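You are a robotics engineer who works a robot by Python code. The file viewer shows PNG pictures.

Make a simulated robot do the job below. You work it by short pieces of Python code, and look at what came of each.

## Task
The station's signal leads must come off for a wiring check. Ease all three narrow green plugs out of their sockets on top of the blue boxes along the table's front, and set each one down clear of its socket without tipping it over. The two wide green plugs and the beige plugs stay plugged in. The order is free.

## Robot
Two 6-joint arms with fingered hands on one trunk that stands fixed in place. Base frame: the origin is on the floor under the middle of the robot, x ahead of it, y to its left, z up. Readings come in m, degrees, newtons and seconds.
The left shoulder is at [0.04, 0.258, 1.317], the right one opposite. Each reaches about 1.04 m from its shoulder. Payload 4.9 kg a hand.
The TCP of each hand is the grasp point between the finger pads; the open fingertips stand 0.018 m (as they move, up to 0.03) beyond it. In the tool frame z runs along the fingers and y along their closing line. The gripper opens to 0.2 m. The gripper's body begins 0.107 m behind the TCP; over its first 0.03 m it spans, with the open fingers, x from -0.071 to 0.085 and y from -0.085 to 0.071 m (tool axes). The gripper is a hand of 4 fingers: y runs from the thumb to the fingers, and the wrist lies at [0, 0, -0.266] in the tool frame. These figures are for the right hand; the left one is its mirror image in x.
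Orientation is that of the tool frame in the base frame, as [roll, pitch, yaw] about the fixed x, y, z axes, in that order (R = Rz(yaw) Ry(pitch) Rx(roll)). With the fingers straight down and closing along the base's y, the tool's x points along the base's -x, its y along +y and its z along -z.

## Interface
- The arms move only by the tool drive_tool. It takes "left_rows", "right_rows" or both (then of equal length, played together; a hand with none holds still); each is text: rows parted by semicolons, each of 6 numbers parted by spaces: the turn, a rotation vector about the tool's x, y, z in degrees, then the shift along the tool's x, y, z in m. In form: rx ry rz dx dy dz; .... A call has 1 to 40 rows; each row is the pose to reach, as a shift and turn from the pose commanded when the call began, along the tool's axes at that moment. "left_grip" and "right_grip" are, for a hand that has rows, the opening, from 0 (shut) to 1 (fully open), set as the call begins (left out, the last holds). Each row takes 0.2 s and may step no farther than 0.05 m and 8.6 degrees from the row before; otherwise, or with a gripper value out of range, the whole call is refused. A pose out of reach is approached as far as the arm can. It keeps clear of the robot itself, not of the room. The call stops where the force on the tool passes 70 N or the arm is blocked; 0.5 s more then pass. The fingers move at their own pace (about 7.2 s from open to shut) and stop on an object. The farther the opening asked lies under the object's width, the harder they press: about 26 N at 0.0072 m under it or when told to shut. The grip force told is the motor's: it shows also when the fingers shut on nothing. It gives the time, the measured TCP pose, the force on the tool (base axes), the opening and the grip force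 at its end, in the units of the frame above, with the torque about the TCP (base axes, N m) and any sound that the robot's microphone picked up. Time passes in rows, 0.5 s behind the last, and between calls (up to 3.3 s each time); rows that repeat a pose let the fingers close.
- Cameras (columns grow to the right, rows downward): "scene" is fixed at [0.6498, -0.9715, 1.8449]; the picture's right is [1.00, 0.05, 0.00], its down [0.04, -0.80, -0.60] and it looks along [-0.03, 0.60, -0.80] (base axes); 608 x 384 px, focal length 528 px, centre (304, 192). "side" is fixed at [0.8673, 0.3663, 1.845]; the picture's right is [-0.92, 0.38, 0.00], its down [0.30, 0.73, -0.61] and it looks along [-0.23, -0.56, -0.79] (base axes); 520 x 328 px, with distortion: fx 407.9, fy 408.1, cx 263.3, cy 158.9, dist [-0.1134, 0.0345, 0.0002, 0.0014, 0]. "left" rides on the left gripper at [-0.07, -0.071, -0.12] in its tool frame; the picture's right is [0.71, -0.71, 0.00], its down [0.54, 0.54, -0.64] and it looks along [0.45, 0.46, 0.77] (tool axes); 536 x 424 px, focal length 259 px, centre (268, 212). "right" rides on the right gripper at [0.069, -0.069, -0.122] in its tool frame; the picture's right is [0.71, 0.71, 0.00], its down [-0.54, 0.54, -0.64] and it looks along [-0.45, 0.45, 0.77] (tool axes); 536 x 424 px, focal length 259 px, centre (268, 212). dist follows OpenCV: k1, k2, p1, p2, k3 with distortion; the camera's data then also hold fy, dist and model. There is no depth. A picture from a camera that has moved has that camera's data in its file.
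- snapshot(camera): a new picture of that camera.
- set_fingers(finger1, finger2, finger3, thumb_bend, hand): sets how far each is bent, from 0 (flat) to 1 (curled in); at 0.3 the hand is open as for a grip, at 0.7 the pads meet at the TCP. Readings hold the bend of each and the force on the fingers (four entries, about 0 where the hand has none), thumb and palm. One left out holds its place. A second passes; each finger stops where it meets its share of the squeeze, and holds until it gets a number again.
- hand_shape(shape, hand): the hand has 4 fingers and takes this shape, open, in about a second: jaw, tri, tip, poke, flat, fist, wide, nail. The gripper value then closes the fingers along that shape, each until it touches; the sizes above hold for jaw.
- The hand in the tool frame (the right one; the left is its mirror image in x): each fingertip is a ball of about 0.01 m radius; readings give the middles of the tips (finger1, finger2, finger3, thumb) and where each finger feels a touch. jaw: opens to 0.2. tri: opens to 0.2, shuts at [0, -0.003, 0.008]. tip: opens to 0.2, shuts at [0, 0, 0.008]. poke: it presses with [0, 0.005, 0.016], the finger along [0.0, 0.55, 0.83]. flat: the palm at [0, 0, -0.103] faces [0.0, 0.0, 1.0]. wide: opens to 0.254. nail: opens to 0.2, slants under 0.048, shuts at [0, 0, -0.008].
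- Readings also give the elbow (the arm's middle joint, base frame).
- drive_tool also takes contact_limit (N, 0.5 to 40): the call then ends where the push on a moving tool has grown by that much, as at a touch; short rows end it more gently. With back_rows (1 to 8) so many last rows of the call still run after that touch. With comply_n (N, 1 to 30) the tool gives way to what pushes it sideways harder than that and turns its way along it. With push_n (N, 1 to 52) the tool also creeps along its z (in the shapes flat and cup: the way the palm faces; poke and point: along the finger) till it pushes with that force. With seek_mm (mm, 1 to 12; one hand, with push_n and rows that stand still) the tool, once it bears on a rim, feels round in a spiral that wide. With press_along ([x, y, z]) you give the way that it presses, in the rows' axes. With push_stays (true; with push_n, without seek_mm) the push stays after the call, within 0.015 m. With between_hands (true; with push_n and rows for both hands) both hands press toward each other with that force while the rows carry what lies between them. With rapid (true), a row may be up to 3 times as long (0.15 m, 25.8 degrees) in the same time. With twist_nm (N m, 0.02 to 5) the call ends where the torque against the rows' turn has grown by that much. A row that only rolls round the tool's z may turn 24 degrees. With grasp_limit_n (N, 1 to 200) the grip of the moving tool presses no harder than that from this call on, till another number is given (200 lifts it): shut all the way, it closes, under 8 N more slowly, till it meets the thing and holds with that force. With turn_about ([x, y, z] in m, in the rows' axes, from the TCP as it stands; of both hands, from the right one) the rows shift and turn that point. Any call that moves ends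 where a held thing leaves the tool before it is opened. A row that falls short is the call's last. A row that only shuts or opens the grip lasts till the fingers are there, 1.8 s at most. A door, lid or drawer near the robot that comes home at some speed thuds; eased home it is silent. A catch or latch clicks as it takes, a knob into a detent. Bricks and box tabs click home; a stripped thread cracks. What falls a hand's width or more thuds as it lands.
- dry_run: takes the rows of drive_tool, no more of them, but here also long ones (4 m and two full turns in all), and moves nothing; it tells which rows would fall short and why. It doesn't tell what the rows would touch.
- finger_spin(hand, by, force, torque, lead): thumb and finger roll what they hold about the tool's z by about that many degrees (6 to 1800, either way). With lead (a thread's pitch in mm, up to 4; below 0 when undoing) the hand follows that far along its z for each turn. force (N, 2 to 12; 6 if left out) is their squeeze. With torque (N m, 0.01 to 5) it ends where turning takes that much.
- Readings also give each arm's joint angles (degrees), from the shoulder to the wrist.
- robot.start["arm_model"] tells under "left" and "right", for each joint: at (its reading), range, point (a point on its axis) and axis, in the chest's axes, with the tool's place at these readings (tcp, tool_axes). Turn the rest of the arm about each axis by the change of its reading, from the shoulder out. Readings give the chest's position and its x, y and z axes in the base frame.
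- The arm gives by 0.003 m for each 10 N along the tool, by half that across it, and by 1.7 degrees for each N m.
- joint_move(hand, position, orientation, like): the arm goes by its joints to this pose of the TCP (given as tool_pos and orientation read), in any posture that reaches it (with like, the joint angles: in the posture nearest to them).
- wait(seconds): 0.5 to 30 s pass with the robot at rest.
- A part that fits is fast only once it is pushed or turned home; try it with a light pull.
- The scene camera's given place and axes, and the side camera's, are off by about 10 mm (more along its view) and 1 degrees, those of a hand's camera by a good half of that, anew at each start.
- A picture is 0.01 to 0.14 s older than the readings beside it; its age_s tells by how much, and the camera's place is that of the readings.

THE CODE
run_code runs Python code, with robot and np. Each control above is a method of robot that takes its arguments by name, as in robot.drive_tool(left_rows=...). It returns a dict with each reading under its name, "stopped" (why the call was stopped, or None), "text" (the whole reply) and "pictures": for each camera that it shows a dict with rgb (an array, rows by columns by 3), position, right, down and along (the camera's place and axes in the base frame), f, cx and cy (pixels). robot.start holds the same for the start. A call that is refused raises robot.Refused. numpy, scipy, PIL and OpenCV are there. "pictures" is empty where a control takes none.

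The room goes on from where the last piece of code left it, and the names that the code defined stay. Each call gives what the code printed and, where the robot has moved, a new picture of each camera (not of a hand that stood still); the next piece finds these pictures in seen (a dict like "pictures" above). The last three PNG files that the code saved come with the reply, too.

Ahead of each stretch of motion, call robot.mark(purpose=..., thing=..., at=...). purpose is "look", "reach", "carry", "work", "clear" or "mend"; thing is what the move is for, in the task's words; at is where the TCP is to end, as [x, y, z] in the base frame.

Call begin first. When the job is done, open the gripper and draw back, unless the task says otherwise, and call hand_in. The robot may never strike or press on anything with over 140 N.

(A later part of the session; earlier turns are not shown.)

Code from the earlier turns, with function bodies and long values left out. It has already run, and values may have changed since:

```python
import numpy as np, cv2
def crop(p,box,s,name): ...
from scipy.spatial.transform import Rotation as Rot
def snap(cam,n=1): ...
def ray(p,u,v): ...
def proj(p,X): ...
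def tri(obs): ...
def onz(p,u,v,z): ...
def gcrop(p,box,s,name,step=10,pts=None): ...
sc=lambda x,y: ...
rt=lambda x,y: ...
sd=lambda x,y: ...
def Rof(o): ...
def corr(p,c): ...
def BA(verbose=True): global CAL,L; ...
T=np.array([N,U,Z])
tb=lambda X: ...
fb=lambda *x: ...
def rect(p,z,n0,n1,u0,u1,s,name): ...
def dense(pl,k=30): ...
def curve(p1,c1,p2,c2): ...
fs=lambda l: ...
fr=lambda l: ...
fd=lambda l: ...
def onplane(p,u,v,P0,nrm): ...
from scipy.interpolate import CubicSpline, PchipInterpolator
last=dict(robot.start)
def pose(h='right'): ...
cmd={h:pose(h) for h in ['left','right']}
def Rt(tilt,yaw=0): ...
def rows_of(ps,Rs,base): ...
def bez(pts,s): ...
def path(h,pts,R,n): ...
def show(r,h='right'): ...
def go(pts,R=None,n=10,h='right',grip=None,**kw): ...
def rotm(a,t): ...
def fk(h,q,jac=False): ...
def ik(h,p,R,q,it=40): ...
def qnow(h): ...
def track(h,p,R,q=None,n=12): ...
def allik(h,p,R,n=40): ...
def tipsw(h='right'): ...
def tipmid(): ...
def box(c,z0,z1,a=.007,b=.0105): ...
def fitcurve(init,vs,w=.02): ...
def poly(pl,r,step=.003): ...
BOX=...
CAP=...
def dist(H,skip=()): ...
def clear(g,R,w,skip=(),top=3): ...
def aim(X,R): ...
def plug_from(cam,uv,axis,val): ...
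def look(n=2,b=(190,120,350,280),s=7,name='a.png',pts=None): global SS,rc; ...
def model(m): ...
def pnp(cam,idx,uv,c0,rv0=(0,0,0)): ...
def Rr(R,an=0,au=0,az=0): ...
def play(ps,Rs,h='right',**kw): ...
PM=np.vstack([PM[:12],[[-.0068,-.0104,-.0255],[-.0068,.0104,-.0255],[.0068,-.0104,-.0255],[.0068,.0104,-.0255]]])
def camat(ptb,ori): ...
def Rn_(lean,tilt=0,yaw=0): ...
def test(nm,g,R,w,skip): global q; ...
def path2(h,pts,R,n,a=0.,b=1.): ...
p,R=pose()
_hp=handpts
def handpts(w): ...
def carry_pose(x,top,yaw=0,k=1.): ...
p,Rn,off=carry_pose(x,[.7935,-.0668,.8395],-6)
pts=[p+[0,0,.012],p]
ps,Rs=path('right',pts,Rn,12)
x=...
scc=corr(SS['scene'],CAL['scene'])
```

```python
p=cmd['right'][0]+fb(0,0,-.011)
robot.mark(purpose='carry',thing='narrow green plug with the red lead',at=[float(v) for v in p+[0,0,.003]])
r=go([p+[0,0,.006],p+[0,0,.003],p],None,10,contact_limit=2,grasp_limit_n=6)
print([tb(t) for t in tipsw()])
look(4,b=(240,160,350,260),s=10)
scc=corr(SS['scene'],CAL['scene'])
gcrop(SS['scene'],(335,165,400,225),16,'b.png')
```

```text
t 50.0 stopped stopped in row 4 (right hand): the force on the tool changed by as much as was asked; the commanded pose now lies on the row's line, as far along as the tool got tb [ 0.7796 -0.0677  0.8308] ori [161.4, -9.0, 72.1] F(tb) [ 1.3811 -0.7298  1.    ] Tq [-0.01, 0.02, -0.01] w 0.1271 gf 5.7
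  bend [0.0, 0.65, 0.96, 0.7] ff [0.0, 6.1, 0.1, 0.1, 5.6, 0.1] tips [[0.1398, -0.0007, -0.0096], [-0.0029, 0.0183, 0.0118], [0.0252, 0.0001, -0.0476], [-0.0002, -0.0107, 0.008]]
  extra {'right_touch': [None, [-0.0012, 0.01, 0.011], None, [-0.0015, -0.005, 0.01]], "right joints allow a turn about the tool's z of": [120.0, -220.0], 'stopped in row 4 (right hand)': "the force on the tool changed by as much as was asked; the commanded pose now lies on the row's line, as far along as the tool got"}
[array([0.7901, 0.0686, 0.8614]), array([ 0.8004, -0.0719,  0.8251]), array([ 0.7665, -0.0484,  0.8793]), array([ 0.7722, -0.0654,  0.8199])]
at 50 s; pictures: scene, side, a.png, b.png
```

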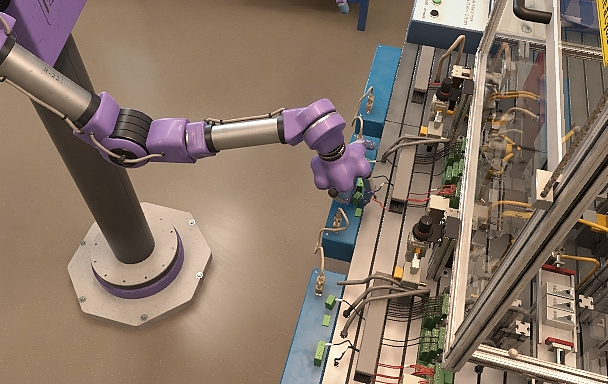

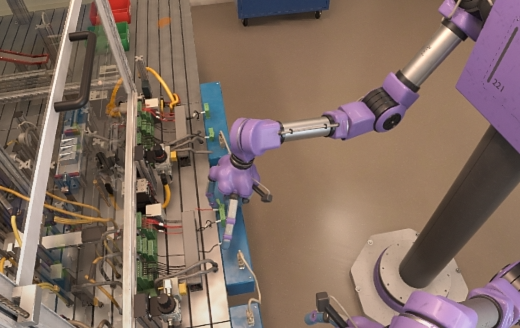

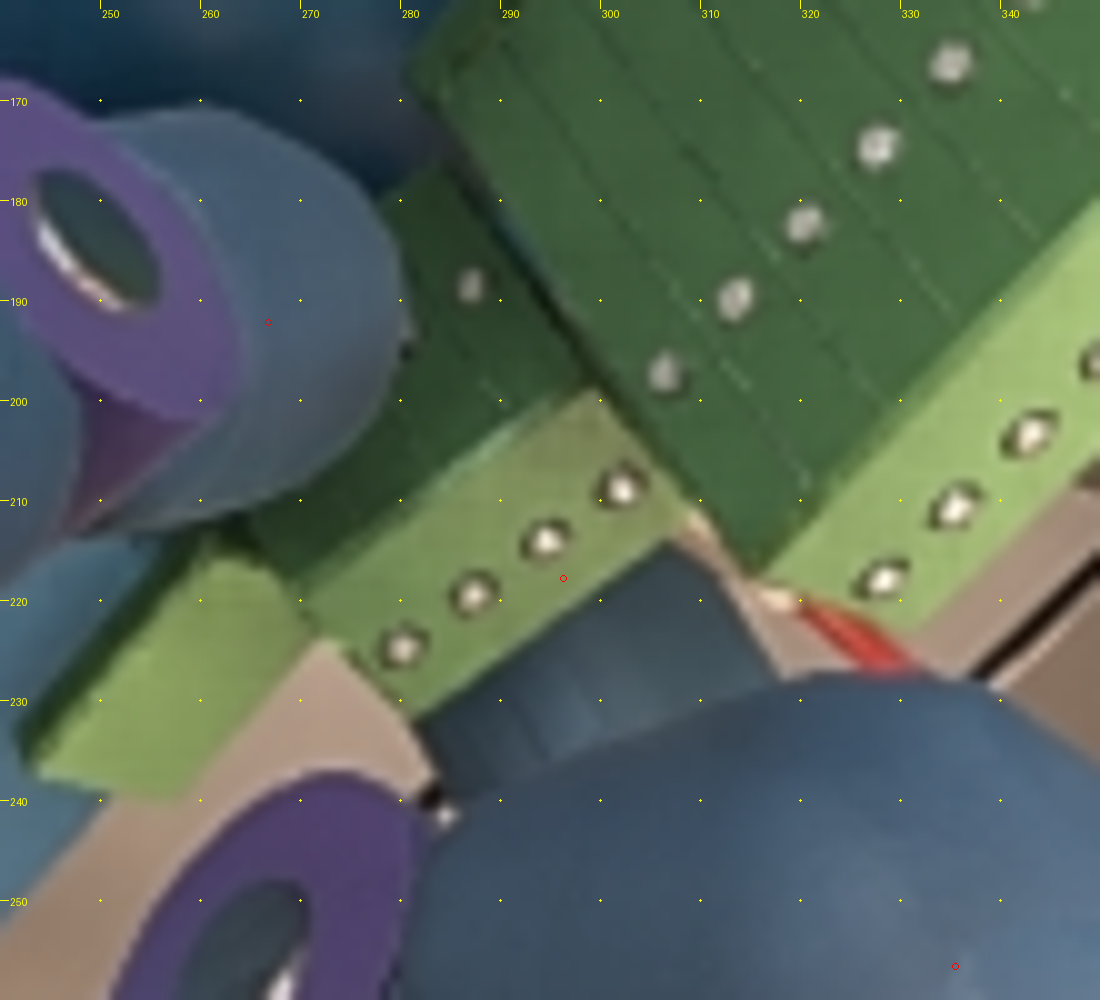

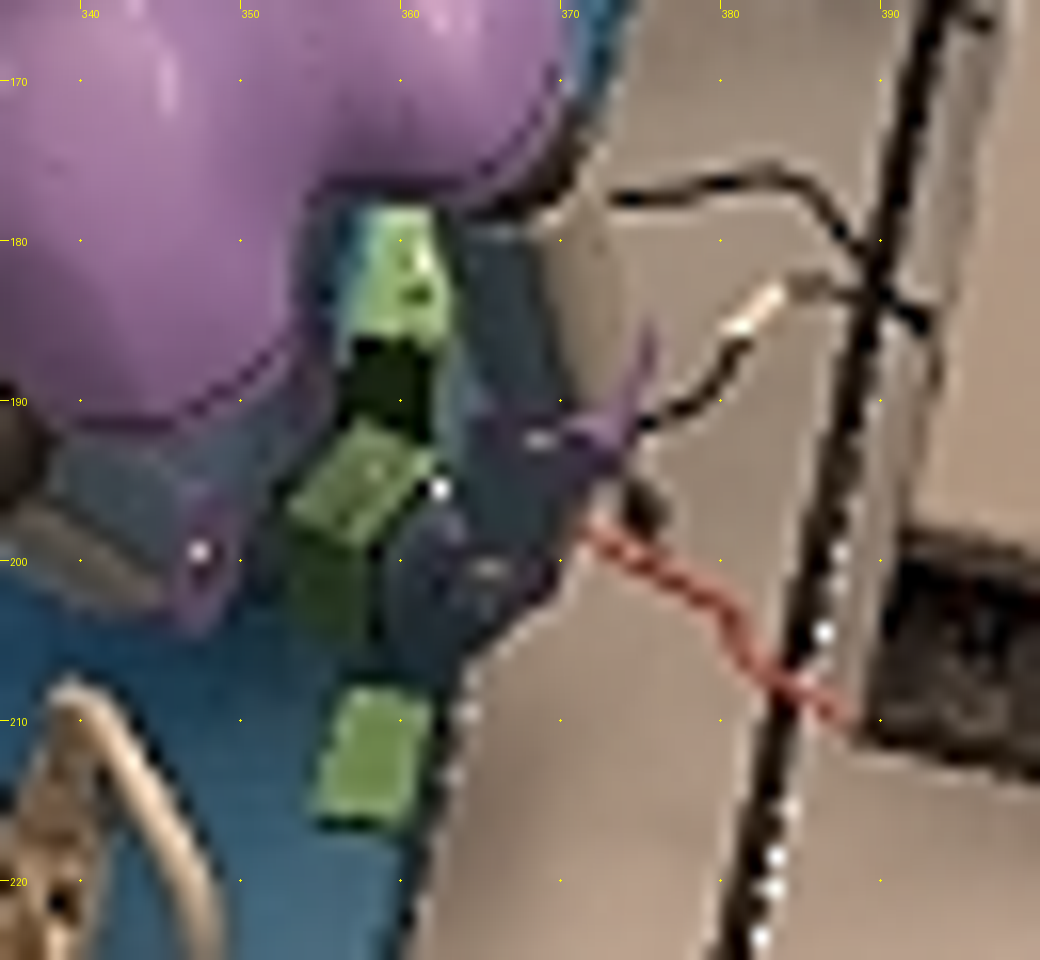

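```python
x=pnp(rc,[0,1,2,3,7,8,9,11,13],[(280.3,224.7),(287.3,219.4),(294.7,214),(302.2,208.8),(287,188.5),(268.3,218.3),(298.8,197.3),(281.7,232.5),(284,176)],[.788,-.067,.836],(0,-.2,-.2))
print((Rot.from_rotvec(x[3:]).apply(PM[12:])+x[:3]))
print(proj(scc,(Rot.from_rotvec(x[3:]).apply(PM[8:])+x[:3])@T))
p,Rn,off=carry_pose(x,[.7945,-.0665,.8355],-13)
print(tb(p),np.degrees(tb(Rot.from_matrix(Rn@cmd['right'][1].T).as_rotvec())),[tb(p+off+Rn@np.array(t)) for t in last['right_fingertips']])
```

```text
top [ 0.7853 -0.0669  0.8325] rot(n,u,z) [ -4.6523 -11.2295 -19.7183] err 0.7763140902240764
[[ 0.78   -0.0773  0.8067]
 [ 0.7871 -0.0578  0.8057]
 [ 0.7925 -0.0818  0.8095]
 [ 0.7996 -0.0622  0.8085]]
[[352.8173 198.0571]
 [357.4063 192.5291]
 [362.3636 194.462 ]
 [357.7945 200.0365]
 [353.4411 205.5264]
 [357.9679 200.0019]
 [358.3492 207.5162]
 [362.8566 201.9456]]
[ 0.7887 -0.0678  0.8347] [ 5.8679 10.5843  6.7669] [array([0.7901, 0.0654, 0.8781]), array([ 0.8084, -0.0688,  0.825 ]), array([ 0.783 , -0.0548,  0.8867]), array([ 0.7792, -0.0655,  0.8256])]
at 50 s; pictures: none, as the robot has not moved
```

```python
p,Rn,off=carry_pose(x,[.7935,-.0665,.8340],-13)
robot.mark(purpose='mend',thing='narrow green plug with the red lead',at=[float(v) for v in p-[0,0,.002]])
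p0=cmd['right'][0]
r=go([(p0+p)/2+[0,0,.001],p],Rn,6,contact_limit=5)
if not r['stopped']:
    r=go([p-[0,0,.0025],p-[0,0,.005]],None,7,contact_limit=1.5)
print([tb(t) for t in tipsw()])
look(4,b=(240,160,370,260),s=9)
scc=corr(SS['scene'],CAL['scene'])
gcrop(SS['scene'],(335,165,400,225),16,'b.png')
```

```text
t 51.8 stopped None tb [ 0.7866 -0.0675  0.8341] ori [172.4, -14.5, 76.6] F(tb) [-0.4927 -1.5353 -0.3   ] Tq [-0.03, -0.02, -0.01] w 0.1271 gf 6.2
  bend [0.0, 0.65, 0.96, 0.7] ff [0.0, 6.2, 0.0, 0.0, 6.1, 0.0] tips [[0.1411, 0.0003, -0.0106], [-0.0027, 0.0167, 0.0121], [0.0252, 0.0001, -0.0476], [0.0, -0.0111, 0.0088]]
  extra {'right_touch': [None, [-0.0024, 0.0097, 0.0107], None, [-0.001, -0.004, 0.0089]], "right joints allow a turn about the tool's z of": [120.0, -220.0]}
t 53.8 stopped stopped in row 7 (right hand): the force on the tool changed by as much as was asked; the commanded pose now lies on the row's line, as far along as the tool got tb [ 0.7868 -0.068   0.8299] ori [172.3, -14.5, 76.5] F(tb) [-0.3349  0.1335  0.3   ] Tq [0.0, 0.01, -0.01] w 0.1271 gf 6.8
  bend [0.0, 0.65, 0.96, 0.7] ff [0.0, 6.4, 0.0, 0.0, 6.5, 0.0] tips [[0.1411, 0.0003, -0.0106], [-0.0016, 0.0169, 0.0121], [0.0252, 0.0001, -0.0476], [0.0, -0.0111, 0.0088]]
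  extra {'right_touch': [None, [-0.0009, 0.0093, 0.0106], None, [-0.0006, -0.0034, 0.0093]], "right joints allow a turn about the tool's z of": [120.0, -220.0], 'stopped in row 7 (right hand)': "the force on the tool changed by as much as was asked; the commanded pose now lies on the row's line, as far along as the tool got"}
[array([0.7893, 0.0659, 0.8754]), array([ 0.8052, -0.0676,  0.8201]), array([ 0.7809, -0.0553,  0.8819]), array([ 0.7771, -0.0652,  0.82  ])]
at 54 s; pictures: scene, right, side, a.png, b.png
```

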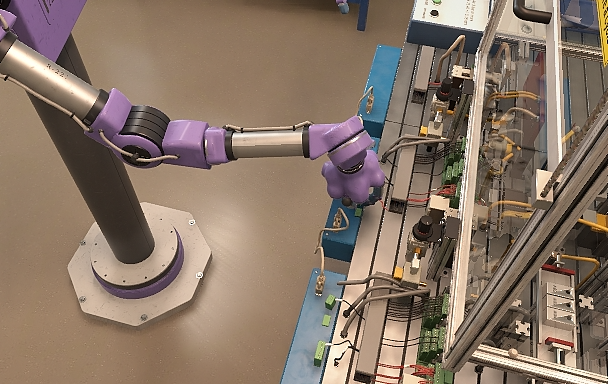

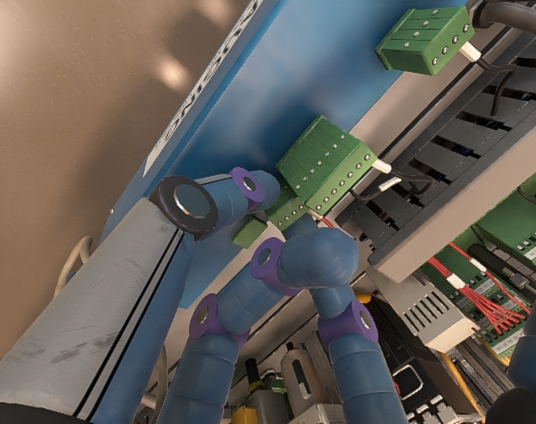

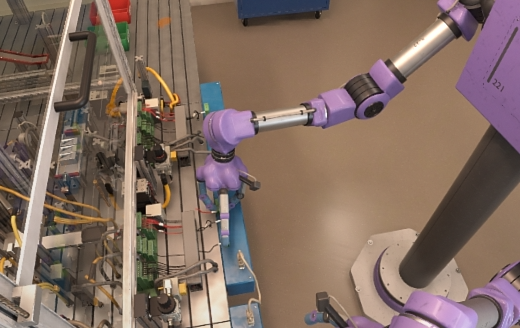

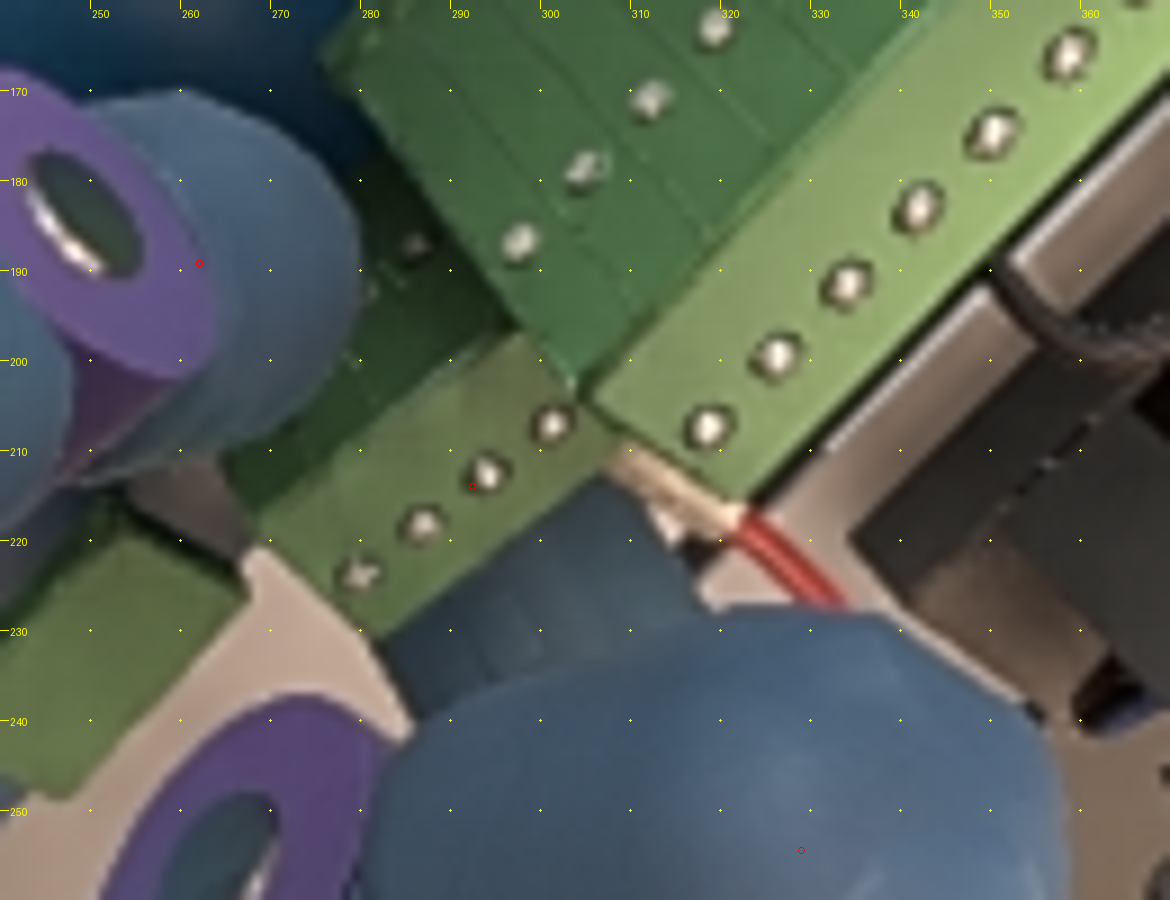

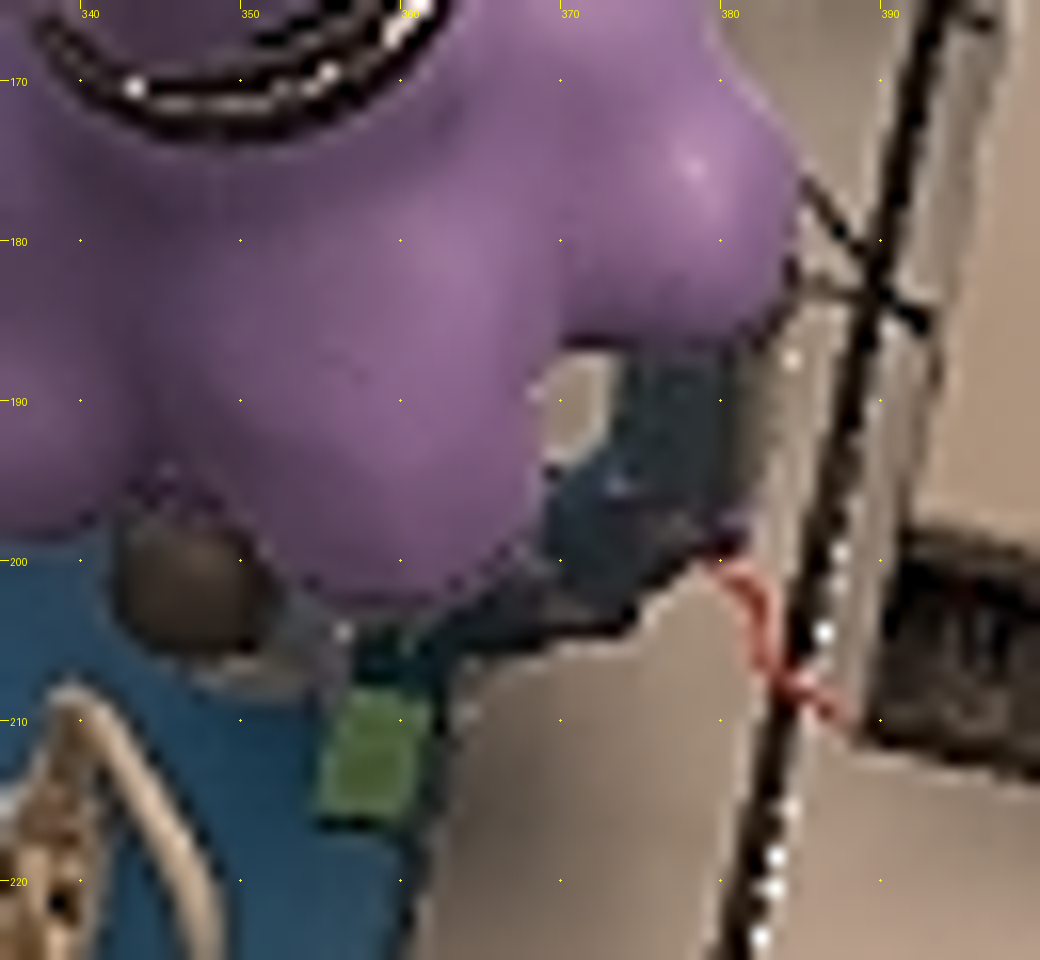

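```python
x=pnp(rc,[0,1,2,3,7,8,9,11],[(280,223.7),(287,218.2),(294.2,212.6),(301.4,207),(286.2,187),(267.3,218),(297.8,195.8),(281.5,231.7)],[.792,-.067,.833],(0,0,-.2))
print((Rot.from_rotvec(x[3:]).apply(PM[12:])+x[:3]))
if np.degrees(np.linalg.norm(x[3:5]))<5:
    robot.mark(purpose='clear',thing='narrow green plug with the red lead',at=[float(v) for v in cmd['right'][0]])
    r=robot.set_fingers(finger2=.63,thumb_bend=.655,hand='right'); last.update(r); show(r)
    print([tb(t) for t in tipsw()])
    look(4,b=(240,160,370,260),s=9)
```

```text
top [ 0.7928 -0.0649  0.8331] rot(n,u,z) [  1.6663   0.658  -10.4587] err 0.6984394632350472
[[ 0.784  -0.0731  0.8074]
 [ 0.7878 -0.0527  0.808 ]
 [ 0.7974 -0.0756  0.8072]
 [ 0.8012 -0.0552  0.8078]]
t 55.1 stopped None tb [ 0.7869 -0.068   0.8304] ori [172.3, -14.5, 76.5] F(tb) [0.6641 0.2428 2.4   ] Tq [0.01, 0.03, -0.03] w 0.1273 gf 1.0
  bend [0.0, 0.64, 0.96, 0.7] ff [0.0, 0.0, 0.0, 0.1, 1.9, 0.0] tips [[0.1411, 0.0003, -0.0106], [-0.0016, 0.0213, 0.0122], [0.0252, 0.0001, -0.0476], [-0.0004, -0.0148, 0.0085]]
  extra {'left_mean force': [0.08, 0.06, 0.06], 'right_mean force': [0.35, -0.21, 1.48], 'right_touch': [None, None, None, [-0.0056, -0.0155, 0.0196]]}
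[array([0.7894, 0.066 , 0.8759]), array([ 0.8097, -0.0678,  0.8211]), array([ 0.781 , -0.0552,  0.8824]), array([ 0.7735, -0.0654,  0.8202])]
at 55 s; pictures: scene, side, a.png
```

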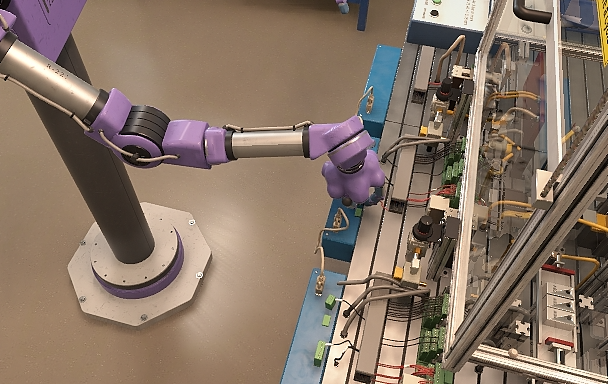

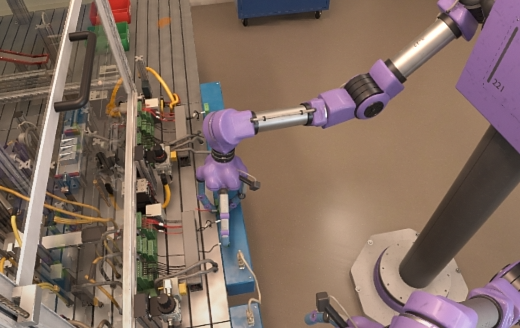

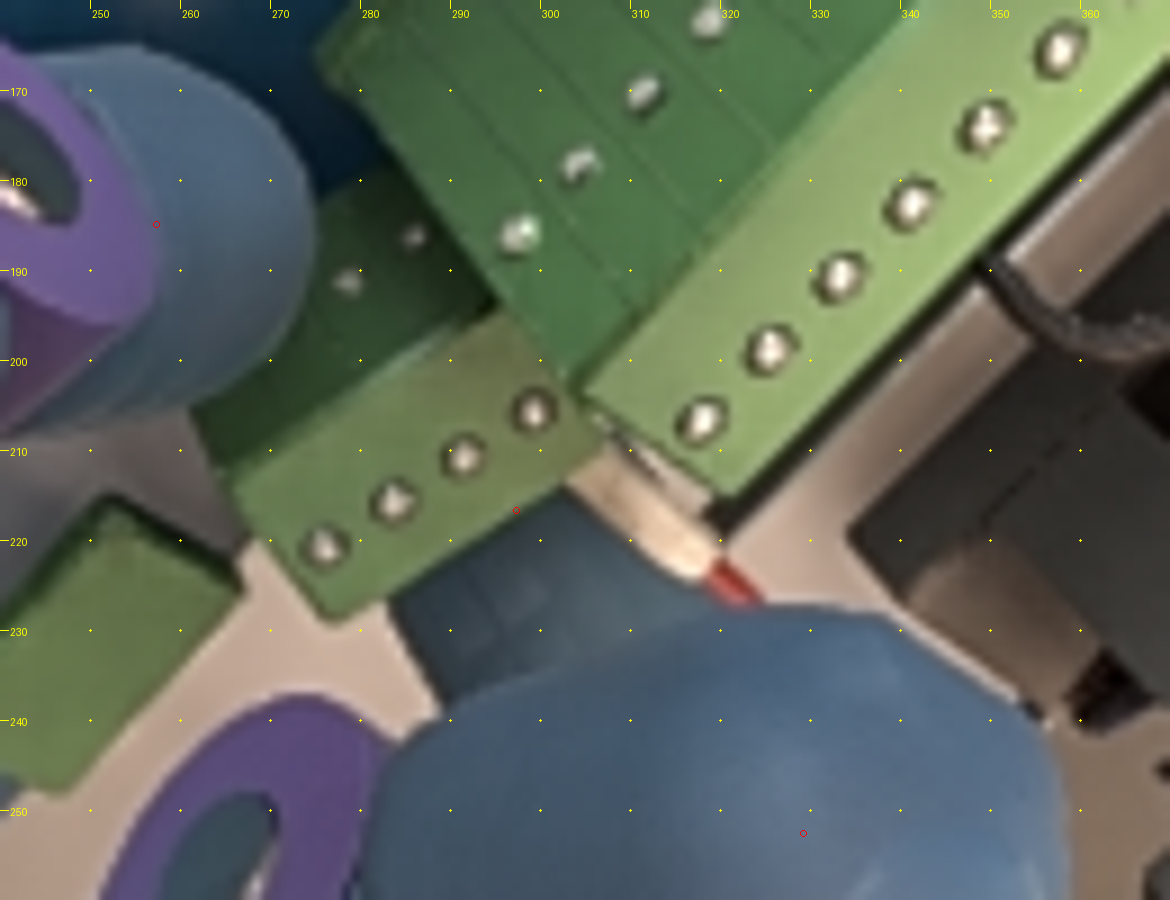

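```python
x=pnp(rc,[0,1,2,3,6,7,8,9,11],[(276.2,220.8),(283.8,215.8),(291.5,210.7),(299.3,205.7),(278.5,191.3),(286,186.2),(264,213.5),(296.5,193),(277,229.8)],[.792,-.067,.833],(0,0,-.2))
print((Rot.from_rotvec(x[3:]).apply(PM[12:])+x[:3]))
FER=np.array([[.0068,.0076,-.005],[.0221,.0107,-.0044]])
print('ferrule',Rot.from_rotvec(x[3:]).apply(FER)+x[:3])
SS['side']=snap('side',8);sdc=corr(SS['side'],CAL['side'])
gcrop(SS['side'],(185,180,245,240),16,'b.png',pts=proj(sdc,(Rot.from_rotvec(x[3:]).apply(FER)+x[:3])@T))
```

```text
top [ 0.7911 -0.0654  0.8331] rot(n,u,z) [ -0.1884  -5.3795 -16.9054] err 0.5855836813409496
[[ 0.784  -0.0739  0.807 ]
 [ 0.79   -0.0539  0.8072]
 [ 0.7969 -0.0778  0.8082]
 [ 0.803  -0.0579  0.8085]]
ferrule [[ 0.8003 -0.0602  0.8288]
 [ 0.8157 -0.0617  0.8309]]
at 55 s; pictures: b.png
```

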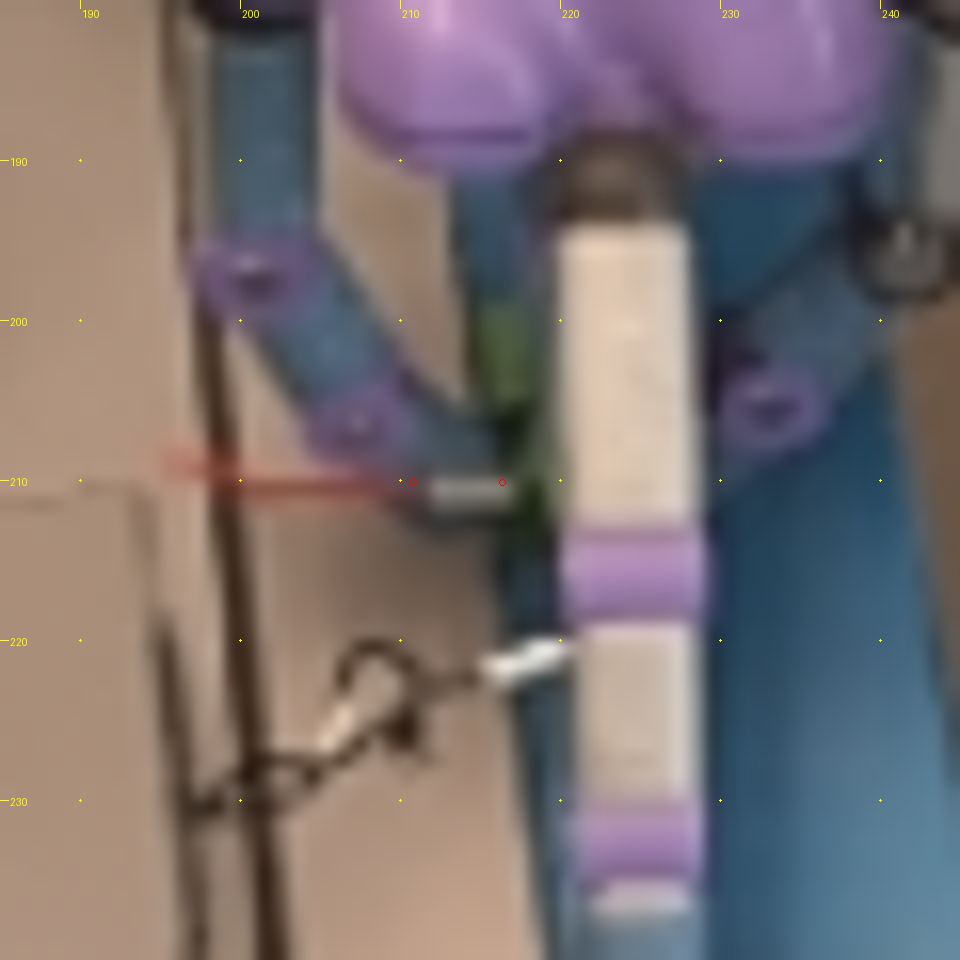

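```python
xBf=x.copy()
BOX['B']=(.784,.800,-.077,-.054,.8,.834); BOX['Bplate']=(.7865,.8025,-.109,-.0857,.8,.8115)
CAP['ldB']=poly([[.8003,-.0602,.8288],[.8157,-.0617,.831],[.84,-.068,.832],[.846,-.074,.825],[.86,-.08,.8235]],.0016)
OFF=fb(-.001,-.0005,-.001)
RC=Rn_(21,0,0); gC=[.7852,.0335,.830]
p0,R0=cmd['right']; pC=fb(gC[0],gC[1],.868)-RC@[0,0,.0082]
way=np.array([tb(p0),tb(p0)+[0,-.004,.003],tb(p0)+[.0005,-.010,.008],tb(p0)+[.001,-.012,.024],tb(p0)+[.001,-.008,.048],[.786,-.03,.892],[.785,.012,.888],tb(pC)])
tt=np.array([0,3,5.5,8,11,15.5,19.5,24]);sp=CubicSpline(tt,way,bc_type='clamped')
k=np.arange(1,25);ps=[fb(v) for v in sp(k)];w=np.clip((k-9)/14,0,1);w=w*w*(3-2*w);rv=Rot.from_matrix(R0.T@RC).as_rotvec();Rs=[R0@Rot.from_rotvec(rv*b).as_matrix() for b in w]
for a,b in zip(ps,Rs): print(tb(a),clear(tb(a+b@[0,0,.009]),b,.024,['B','box2'],2))
print(robot.dry_run(right_rows=rows_of(ps,Rs,cmd['right']))['text'])
```

```text
[ 0.7868 -0.0685  0.8304] [(-5.1, 'f2', 'ldB'), (8.2, 'th', 'W2')]
[ 0.7868 -0.0699  0.8316] [(-4.0, 'f2', 'ldB'), (8.1, 'f3', 'cabB')]
[ 0.7868 -0.072   0.8329] [(-2.2, 'f2', 'ldB'), (7.1, 'f3', 'cabB')]
[ 0.787  -0.0746  0.8342] [(0.1, 'f2', 'ldB'), (5.9, 'f3', 'cabB')]
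[ 0.7872 -0.077   0.8362] [(2.3, 'f2', 'ldB'), (5.1, 'f3', 'cabB')]
[ 0.7875 -0.0787  0.8402] [(4.4, 'f2', 'ldB'), (6.0, 'f3', 'cabB')]
[ 0.7877 -0.0796  0.8463] [(7.4, 'f2', 'ldB'), (8.7, 'f3', 'cabB')]
[ 0.7878 -0.08    0.8539] [(12.3, 'f2', 'ldB'), (12.4, 'f3', 'cabB')]
[ 0.788  -0.0803  0.8623] [(16.7, 'f3', 'cabB'), (18.5, 'th', 'W2')]
[ 0.788  -0.0794  0.8706] [(19.6, 'th', 'W2'), (21.6, 'f3', 'cabB')]
[ 0.7878 -0.076   0.8779] [(20.5, 'th', 'W2'), (27.9, 'f3', 'cabB')]
[ 0.7876 -0.0693  0.8835] [(20.3, 'th', 'W2'), (28.7, 'f2', 'W2')]
[ 0.7872 -0.0598  0.8875] [(20.4, 'th', 'W2'), (27.9, 'f2', 'W2')]
[ 0.7867 -0.0484  0.8901] [(22.4, 'th', 'W2'), (28.6, 'f2', 'W2')]
[ 0.7862 -0.0362  0.8916] [(24.4, 'th', 'W2'), (29.4, 'f2', 'W2')]
[ 0.7858 -0.0239  0.8922] [(25.5, 'th', 'W2'), (29.6, 'f2', 'W2')]
[ 0.7855 -0.0123  0.8921] [(26.0, 'th', 'W2'), (28.2, 'f2', 'ldW2')]
[ 0.7852 -0.0017  0.8912] [(27.9, 'th', 'W2'), (28.9, 'f2', 'ldW2')]
[0.785  0.0078 0.8893] [(30.6, 'f2', 'ldW2'), (31.0, 'th', 'W2')]
[0.785  0.0158 0.8864] [(31.8, 'th', 'C'), (32.4, 'f2', 'ldW2')]
[0.785  0.0221 0.8829] [(28.0, 'th', 'C'), (28.8, 'f2', 'C')]
[0.7851 0.0268 0.8794] [(24.9, 'th', 'C'), (25.5, 'f2', 'C')]
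[0.7852 0.0296 0.8767] [(22.5, 'th', 'C'), (23.2, 'f2', 'C')]
[0.7852 0.0306 0.8757] [(21.5, 'th', 'C'), (22.2, 'f2', 'C')]
every row is in reach
right fingertips at the last pose, as now bent (base frame): [[0.801, -0.007, 0.935], [0.796, -0.134, 0.864], [0.776, -0.126, 0.929], [0.759, -0.126, 0.867]]
at 55 s; pictures: scene, side
```

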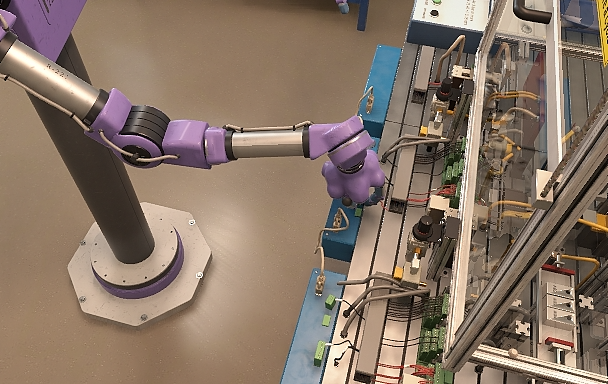

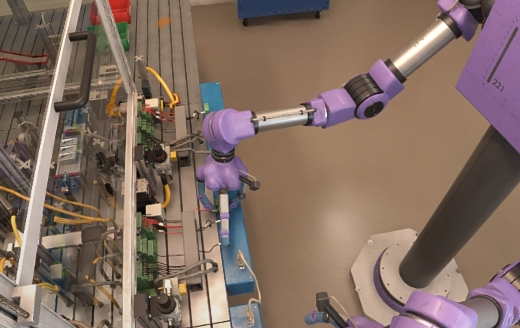

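```python
robot.mark(purpose='reach',thing='leftmost narrow green plug',at=[float(v) for v in pC])
r=play(ps,Rs)
print([tb(t) for t in tipsw()],'off',tb(pose()[0]-cmd['right'][0]))
look(4,b=(170,110,370,280),s=6,pts=box(tb(L['C']),.8115,.838,.0068,.0104))
gcrop(SS['scene'],(335,165,400,225),16,'b.png')
gcrop(SS['side'],(175,170,275,280),9,'c.png')
```

```text
t 60.6 stopped None tb [0.7841 0.0311 0.8759] ori [-179.5, -20.6, 77.8] F(tb) [-0.3142  0.0357  0.3   ] Tq [-0.05, 0.0, -0.03] w 0.1285 gf 0.0
  bend [0.0, 0.63, 0.96, 0.65] ff [0.0, 0.0, 0.1, 0.0, 0.1, 0.0] tips [[0.1411, 0.0003, -0.0106], [0.0003, 0.0264, 0.0078], [0.0252, 0.0001, -0.0476], [-0.0001, -0.0221, 0.0082]]
  extra {"right joints allow a turn about the tool's z of": [120.0, -220.0]}
[array([0.785 , 0.1594, 0.9355]), array([0.8104, 0.0341, 0.8685]), array([0.7846, 0.0379, 0.9293]), array([0.7619, 0.0339, 0.8684])] off [-0.0011  0.0005  0.0002]
at 61 s; pictures: scene, right, side, a.png, b.png, c.png
```

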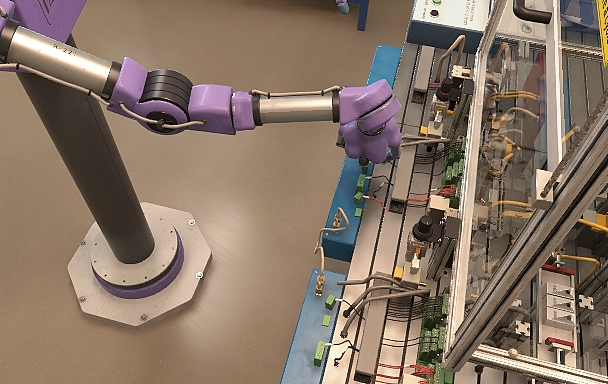

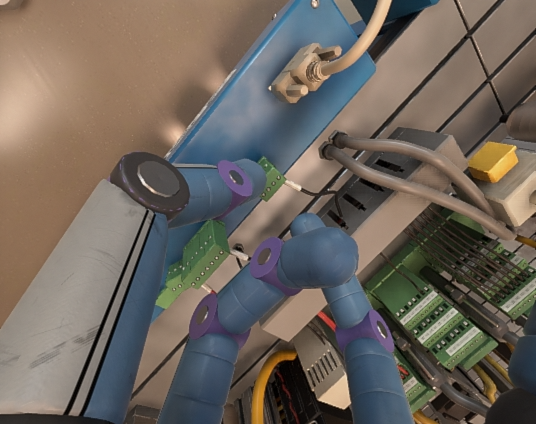

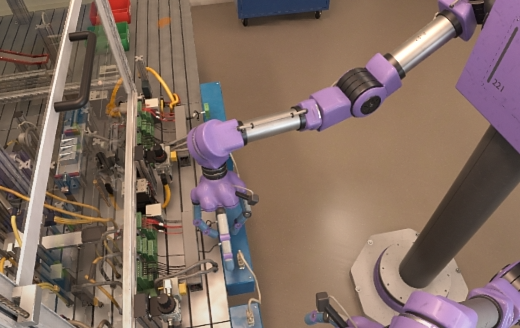

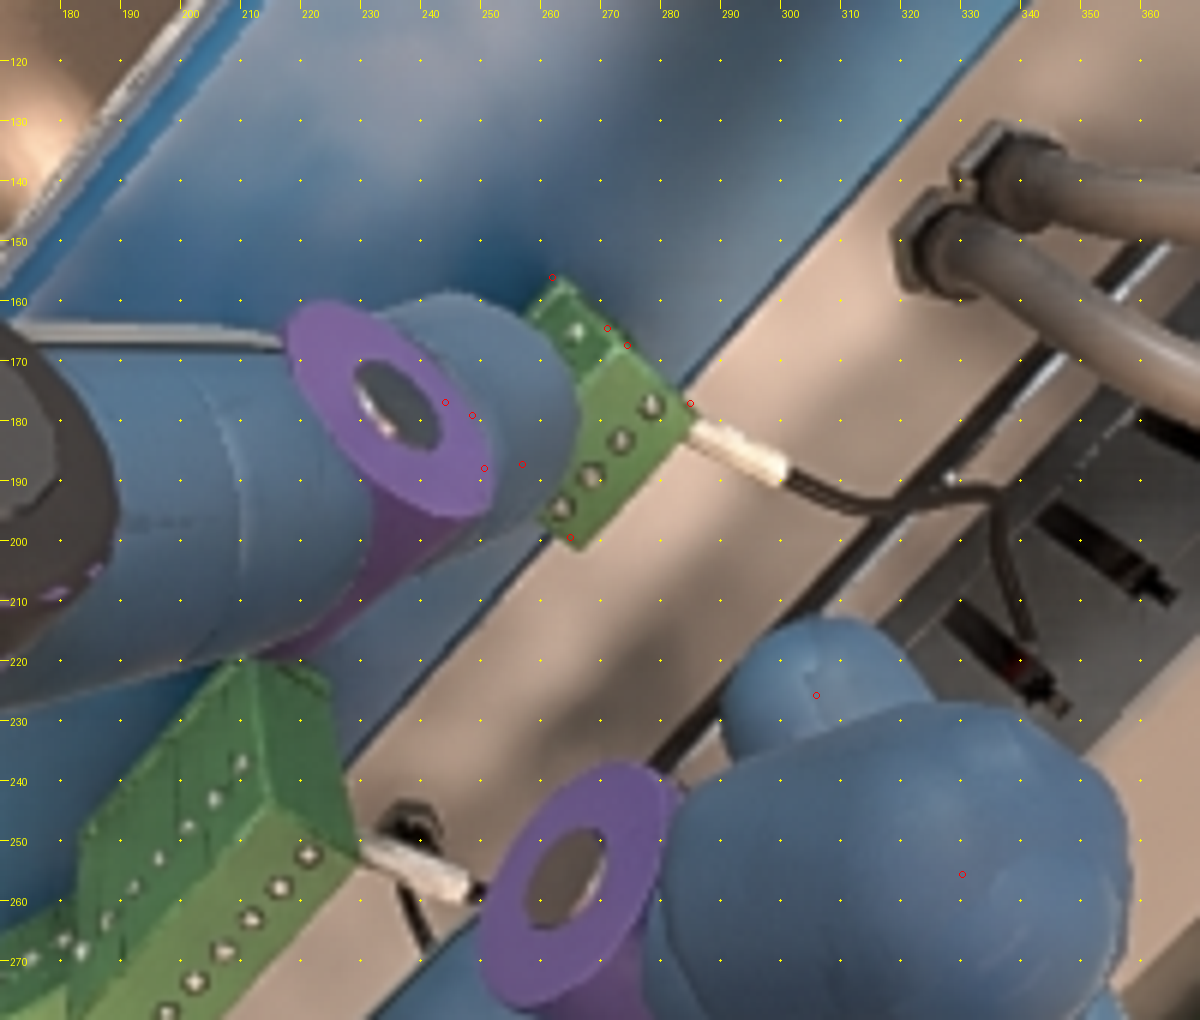

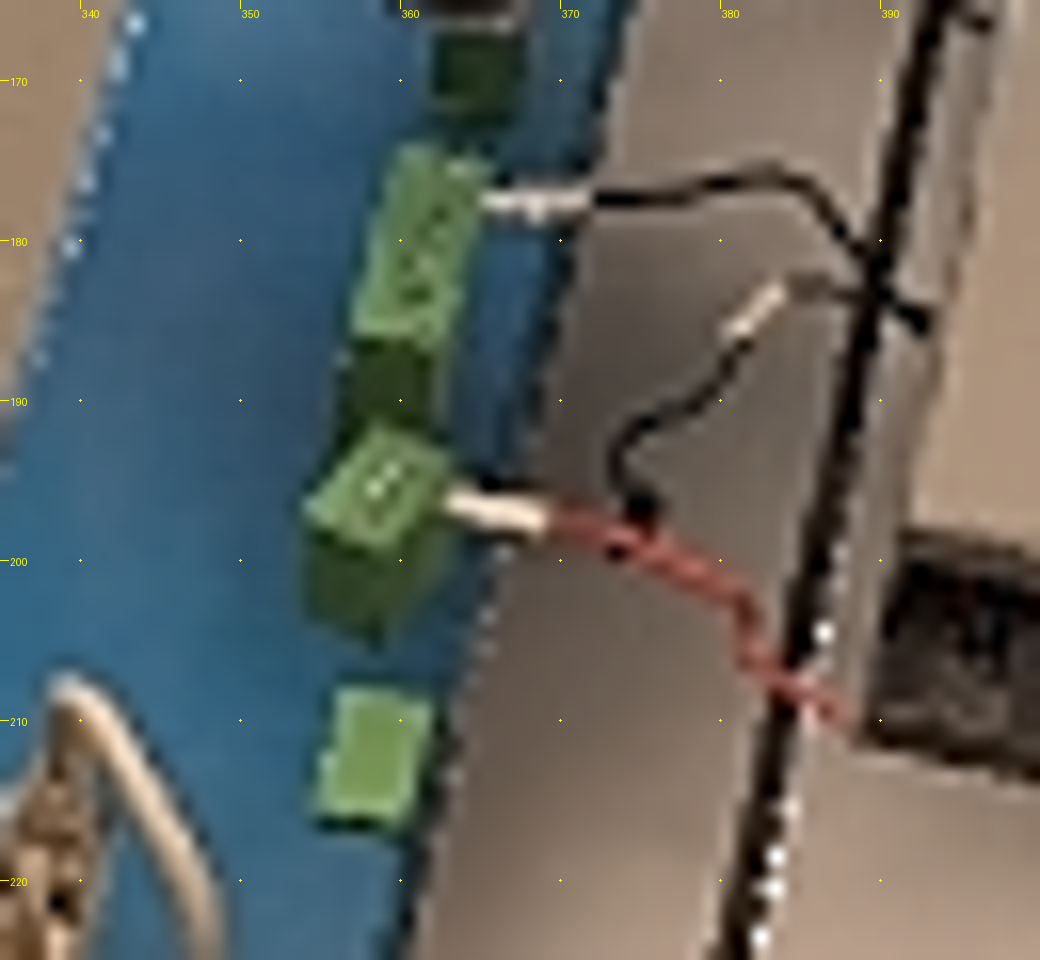

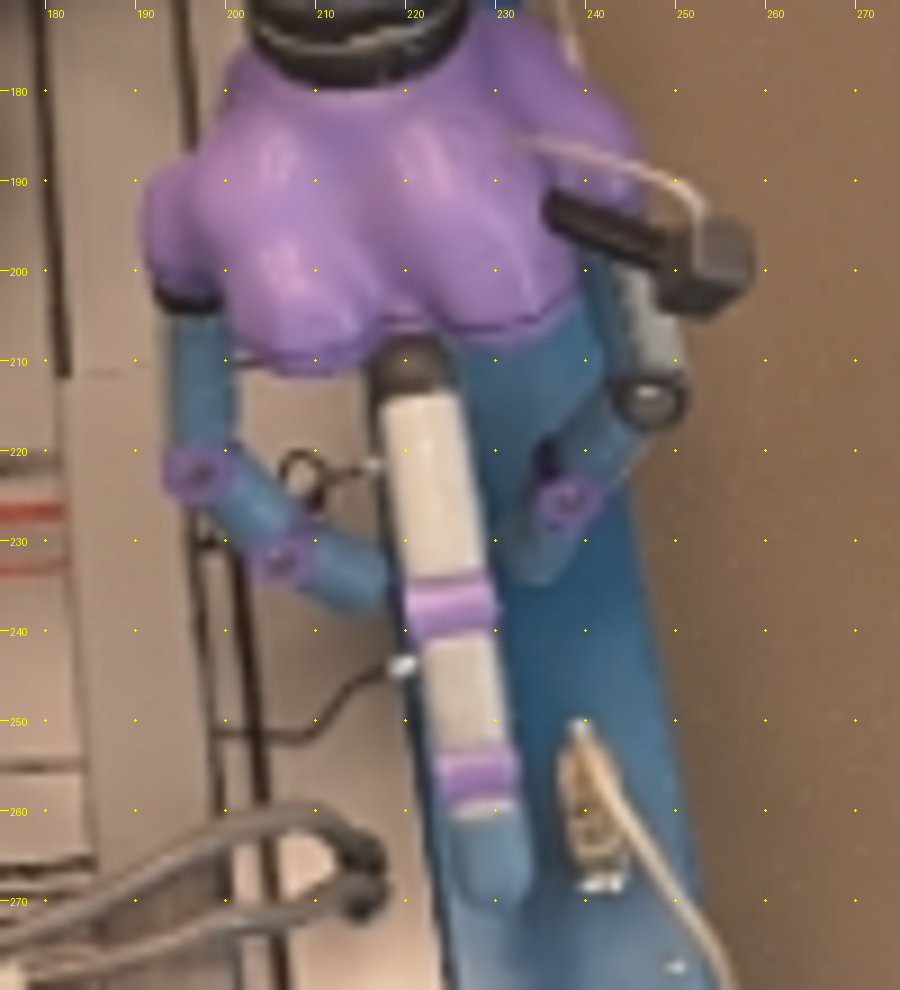

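```python
SC=dict(SS); rC=rc
cc=np.mean([tb(onz(rc,*uv,.8385))-PM[i] for i,uv in zip([0,1,2,3,10,11],[(263.6,194.5),(268.5,189.3),(273.5,183.4),(278.7,177.5),(286.5,179),(266.3,202.3)])],0);print('C',cc)
print('beige base',tb(onz(rc,270,88,.809)))
OFF=pose()[0]-cmd['right'][0]
gC=[cc[0],cc[1]-.003,.831]; print(clear(gC,RC,.03,['C']))
p=aim(gC,RC)
robot.mark(purpose='reach',thing='leftmost narrow green plug',at=[float(v) for v in p])
r=go([p],RC,10,contact_limit=3,grasp_limit_n=11)
print([tb(t) for t in tipsw()])
if not r['stopped']:
    r=robot.set_fingers(finger2=.78,thumb_bend=.705,hand='right'); last.update(r); show(r)
    print([tb(t) for t in tipsw()])
look(3,b=(220,130,370,280))
gcrop(SC['right'],(140,210,240,320),10,'b.png')
gcrop(SC['right'],(255,25,355,125),10,'c.png')
```

```text
C [0.7862 0.0366 0.8384]
beige base [0.7505 0.086  0.809 ]
[(2.9, 'f2', 'ldC'), (11.7, 'f3', 'W2'), (13.0, 'th', 'box2')]
t 62.9 stopped None tb [0.7854 0.0315 0.8384] ori [-179.5, -20.6, 77.8] F(tb) [ 0.2521  0.2578 -0.3   ] Tq [-0.01, 0.0, 0.02] w 0.1285 gf 0.0
  bend [0.0, 0.63, 0.96, 0.65] ff [0.0, 0.0, 0.0, 0.1, 0.0, 0.0] tips [[0.1411, 0.0003, -0.0106], [0.0003, 0.0264, 0.0078], [0.0252, 0.0001, -0.0476], [-0.0001, -0.0221, 0.0082]]
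  extra {"right joints allow a turn about the tool's z of": [120.0, -210.0]}
[array([0.7864, 0.1598, 0.898 ]), array([0.8118, 0.0344, 0.831 ]), array([0.786 , 0.0383, 0.8918]), array([0.7633, 0.0343, 0.8309])]
t 64.2 stopped None tb [0.7841 0.031  0.8395] ori [-179.4, -20.6, 77.9] F(tb) [-4.9894 -1.0563  1.2   ] Tq [0.02, 0.11, 0.0] w 0.1277 gf 5.5
  bend [0.0, 0.69, 0.96, 0.7] ff [0.0, 2.9, 0.0, 0.1, 7.9, 0.1] tips [[0.1401, 0.0002, -0.0097], [-0.0003, 0.0164, 0.0044], [0.0252, 0.0001, -0.0476], [-0.0001, -0.0137, 0.0102]]
  extra {'left_mean force': [-0.11, -0.13, -0.02], 'right_mean force': [-1.65, -0.08, 0.59], 'right_touch': [None, [-0.001, 0.0077, 0.0059], None, [0.0002, -0.0055, 0.0092]]}
[array([0.7847, 0.1587, 0.8979]), array([0.8004, 0.0323, 0.8351]), array([0.7847, 0.0378, 0.8929]), array([0.7703, 0.0344, 0.8301])]
at 64 s; pictures: scene, right, side, a.png, b.png, c.png
```

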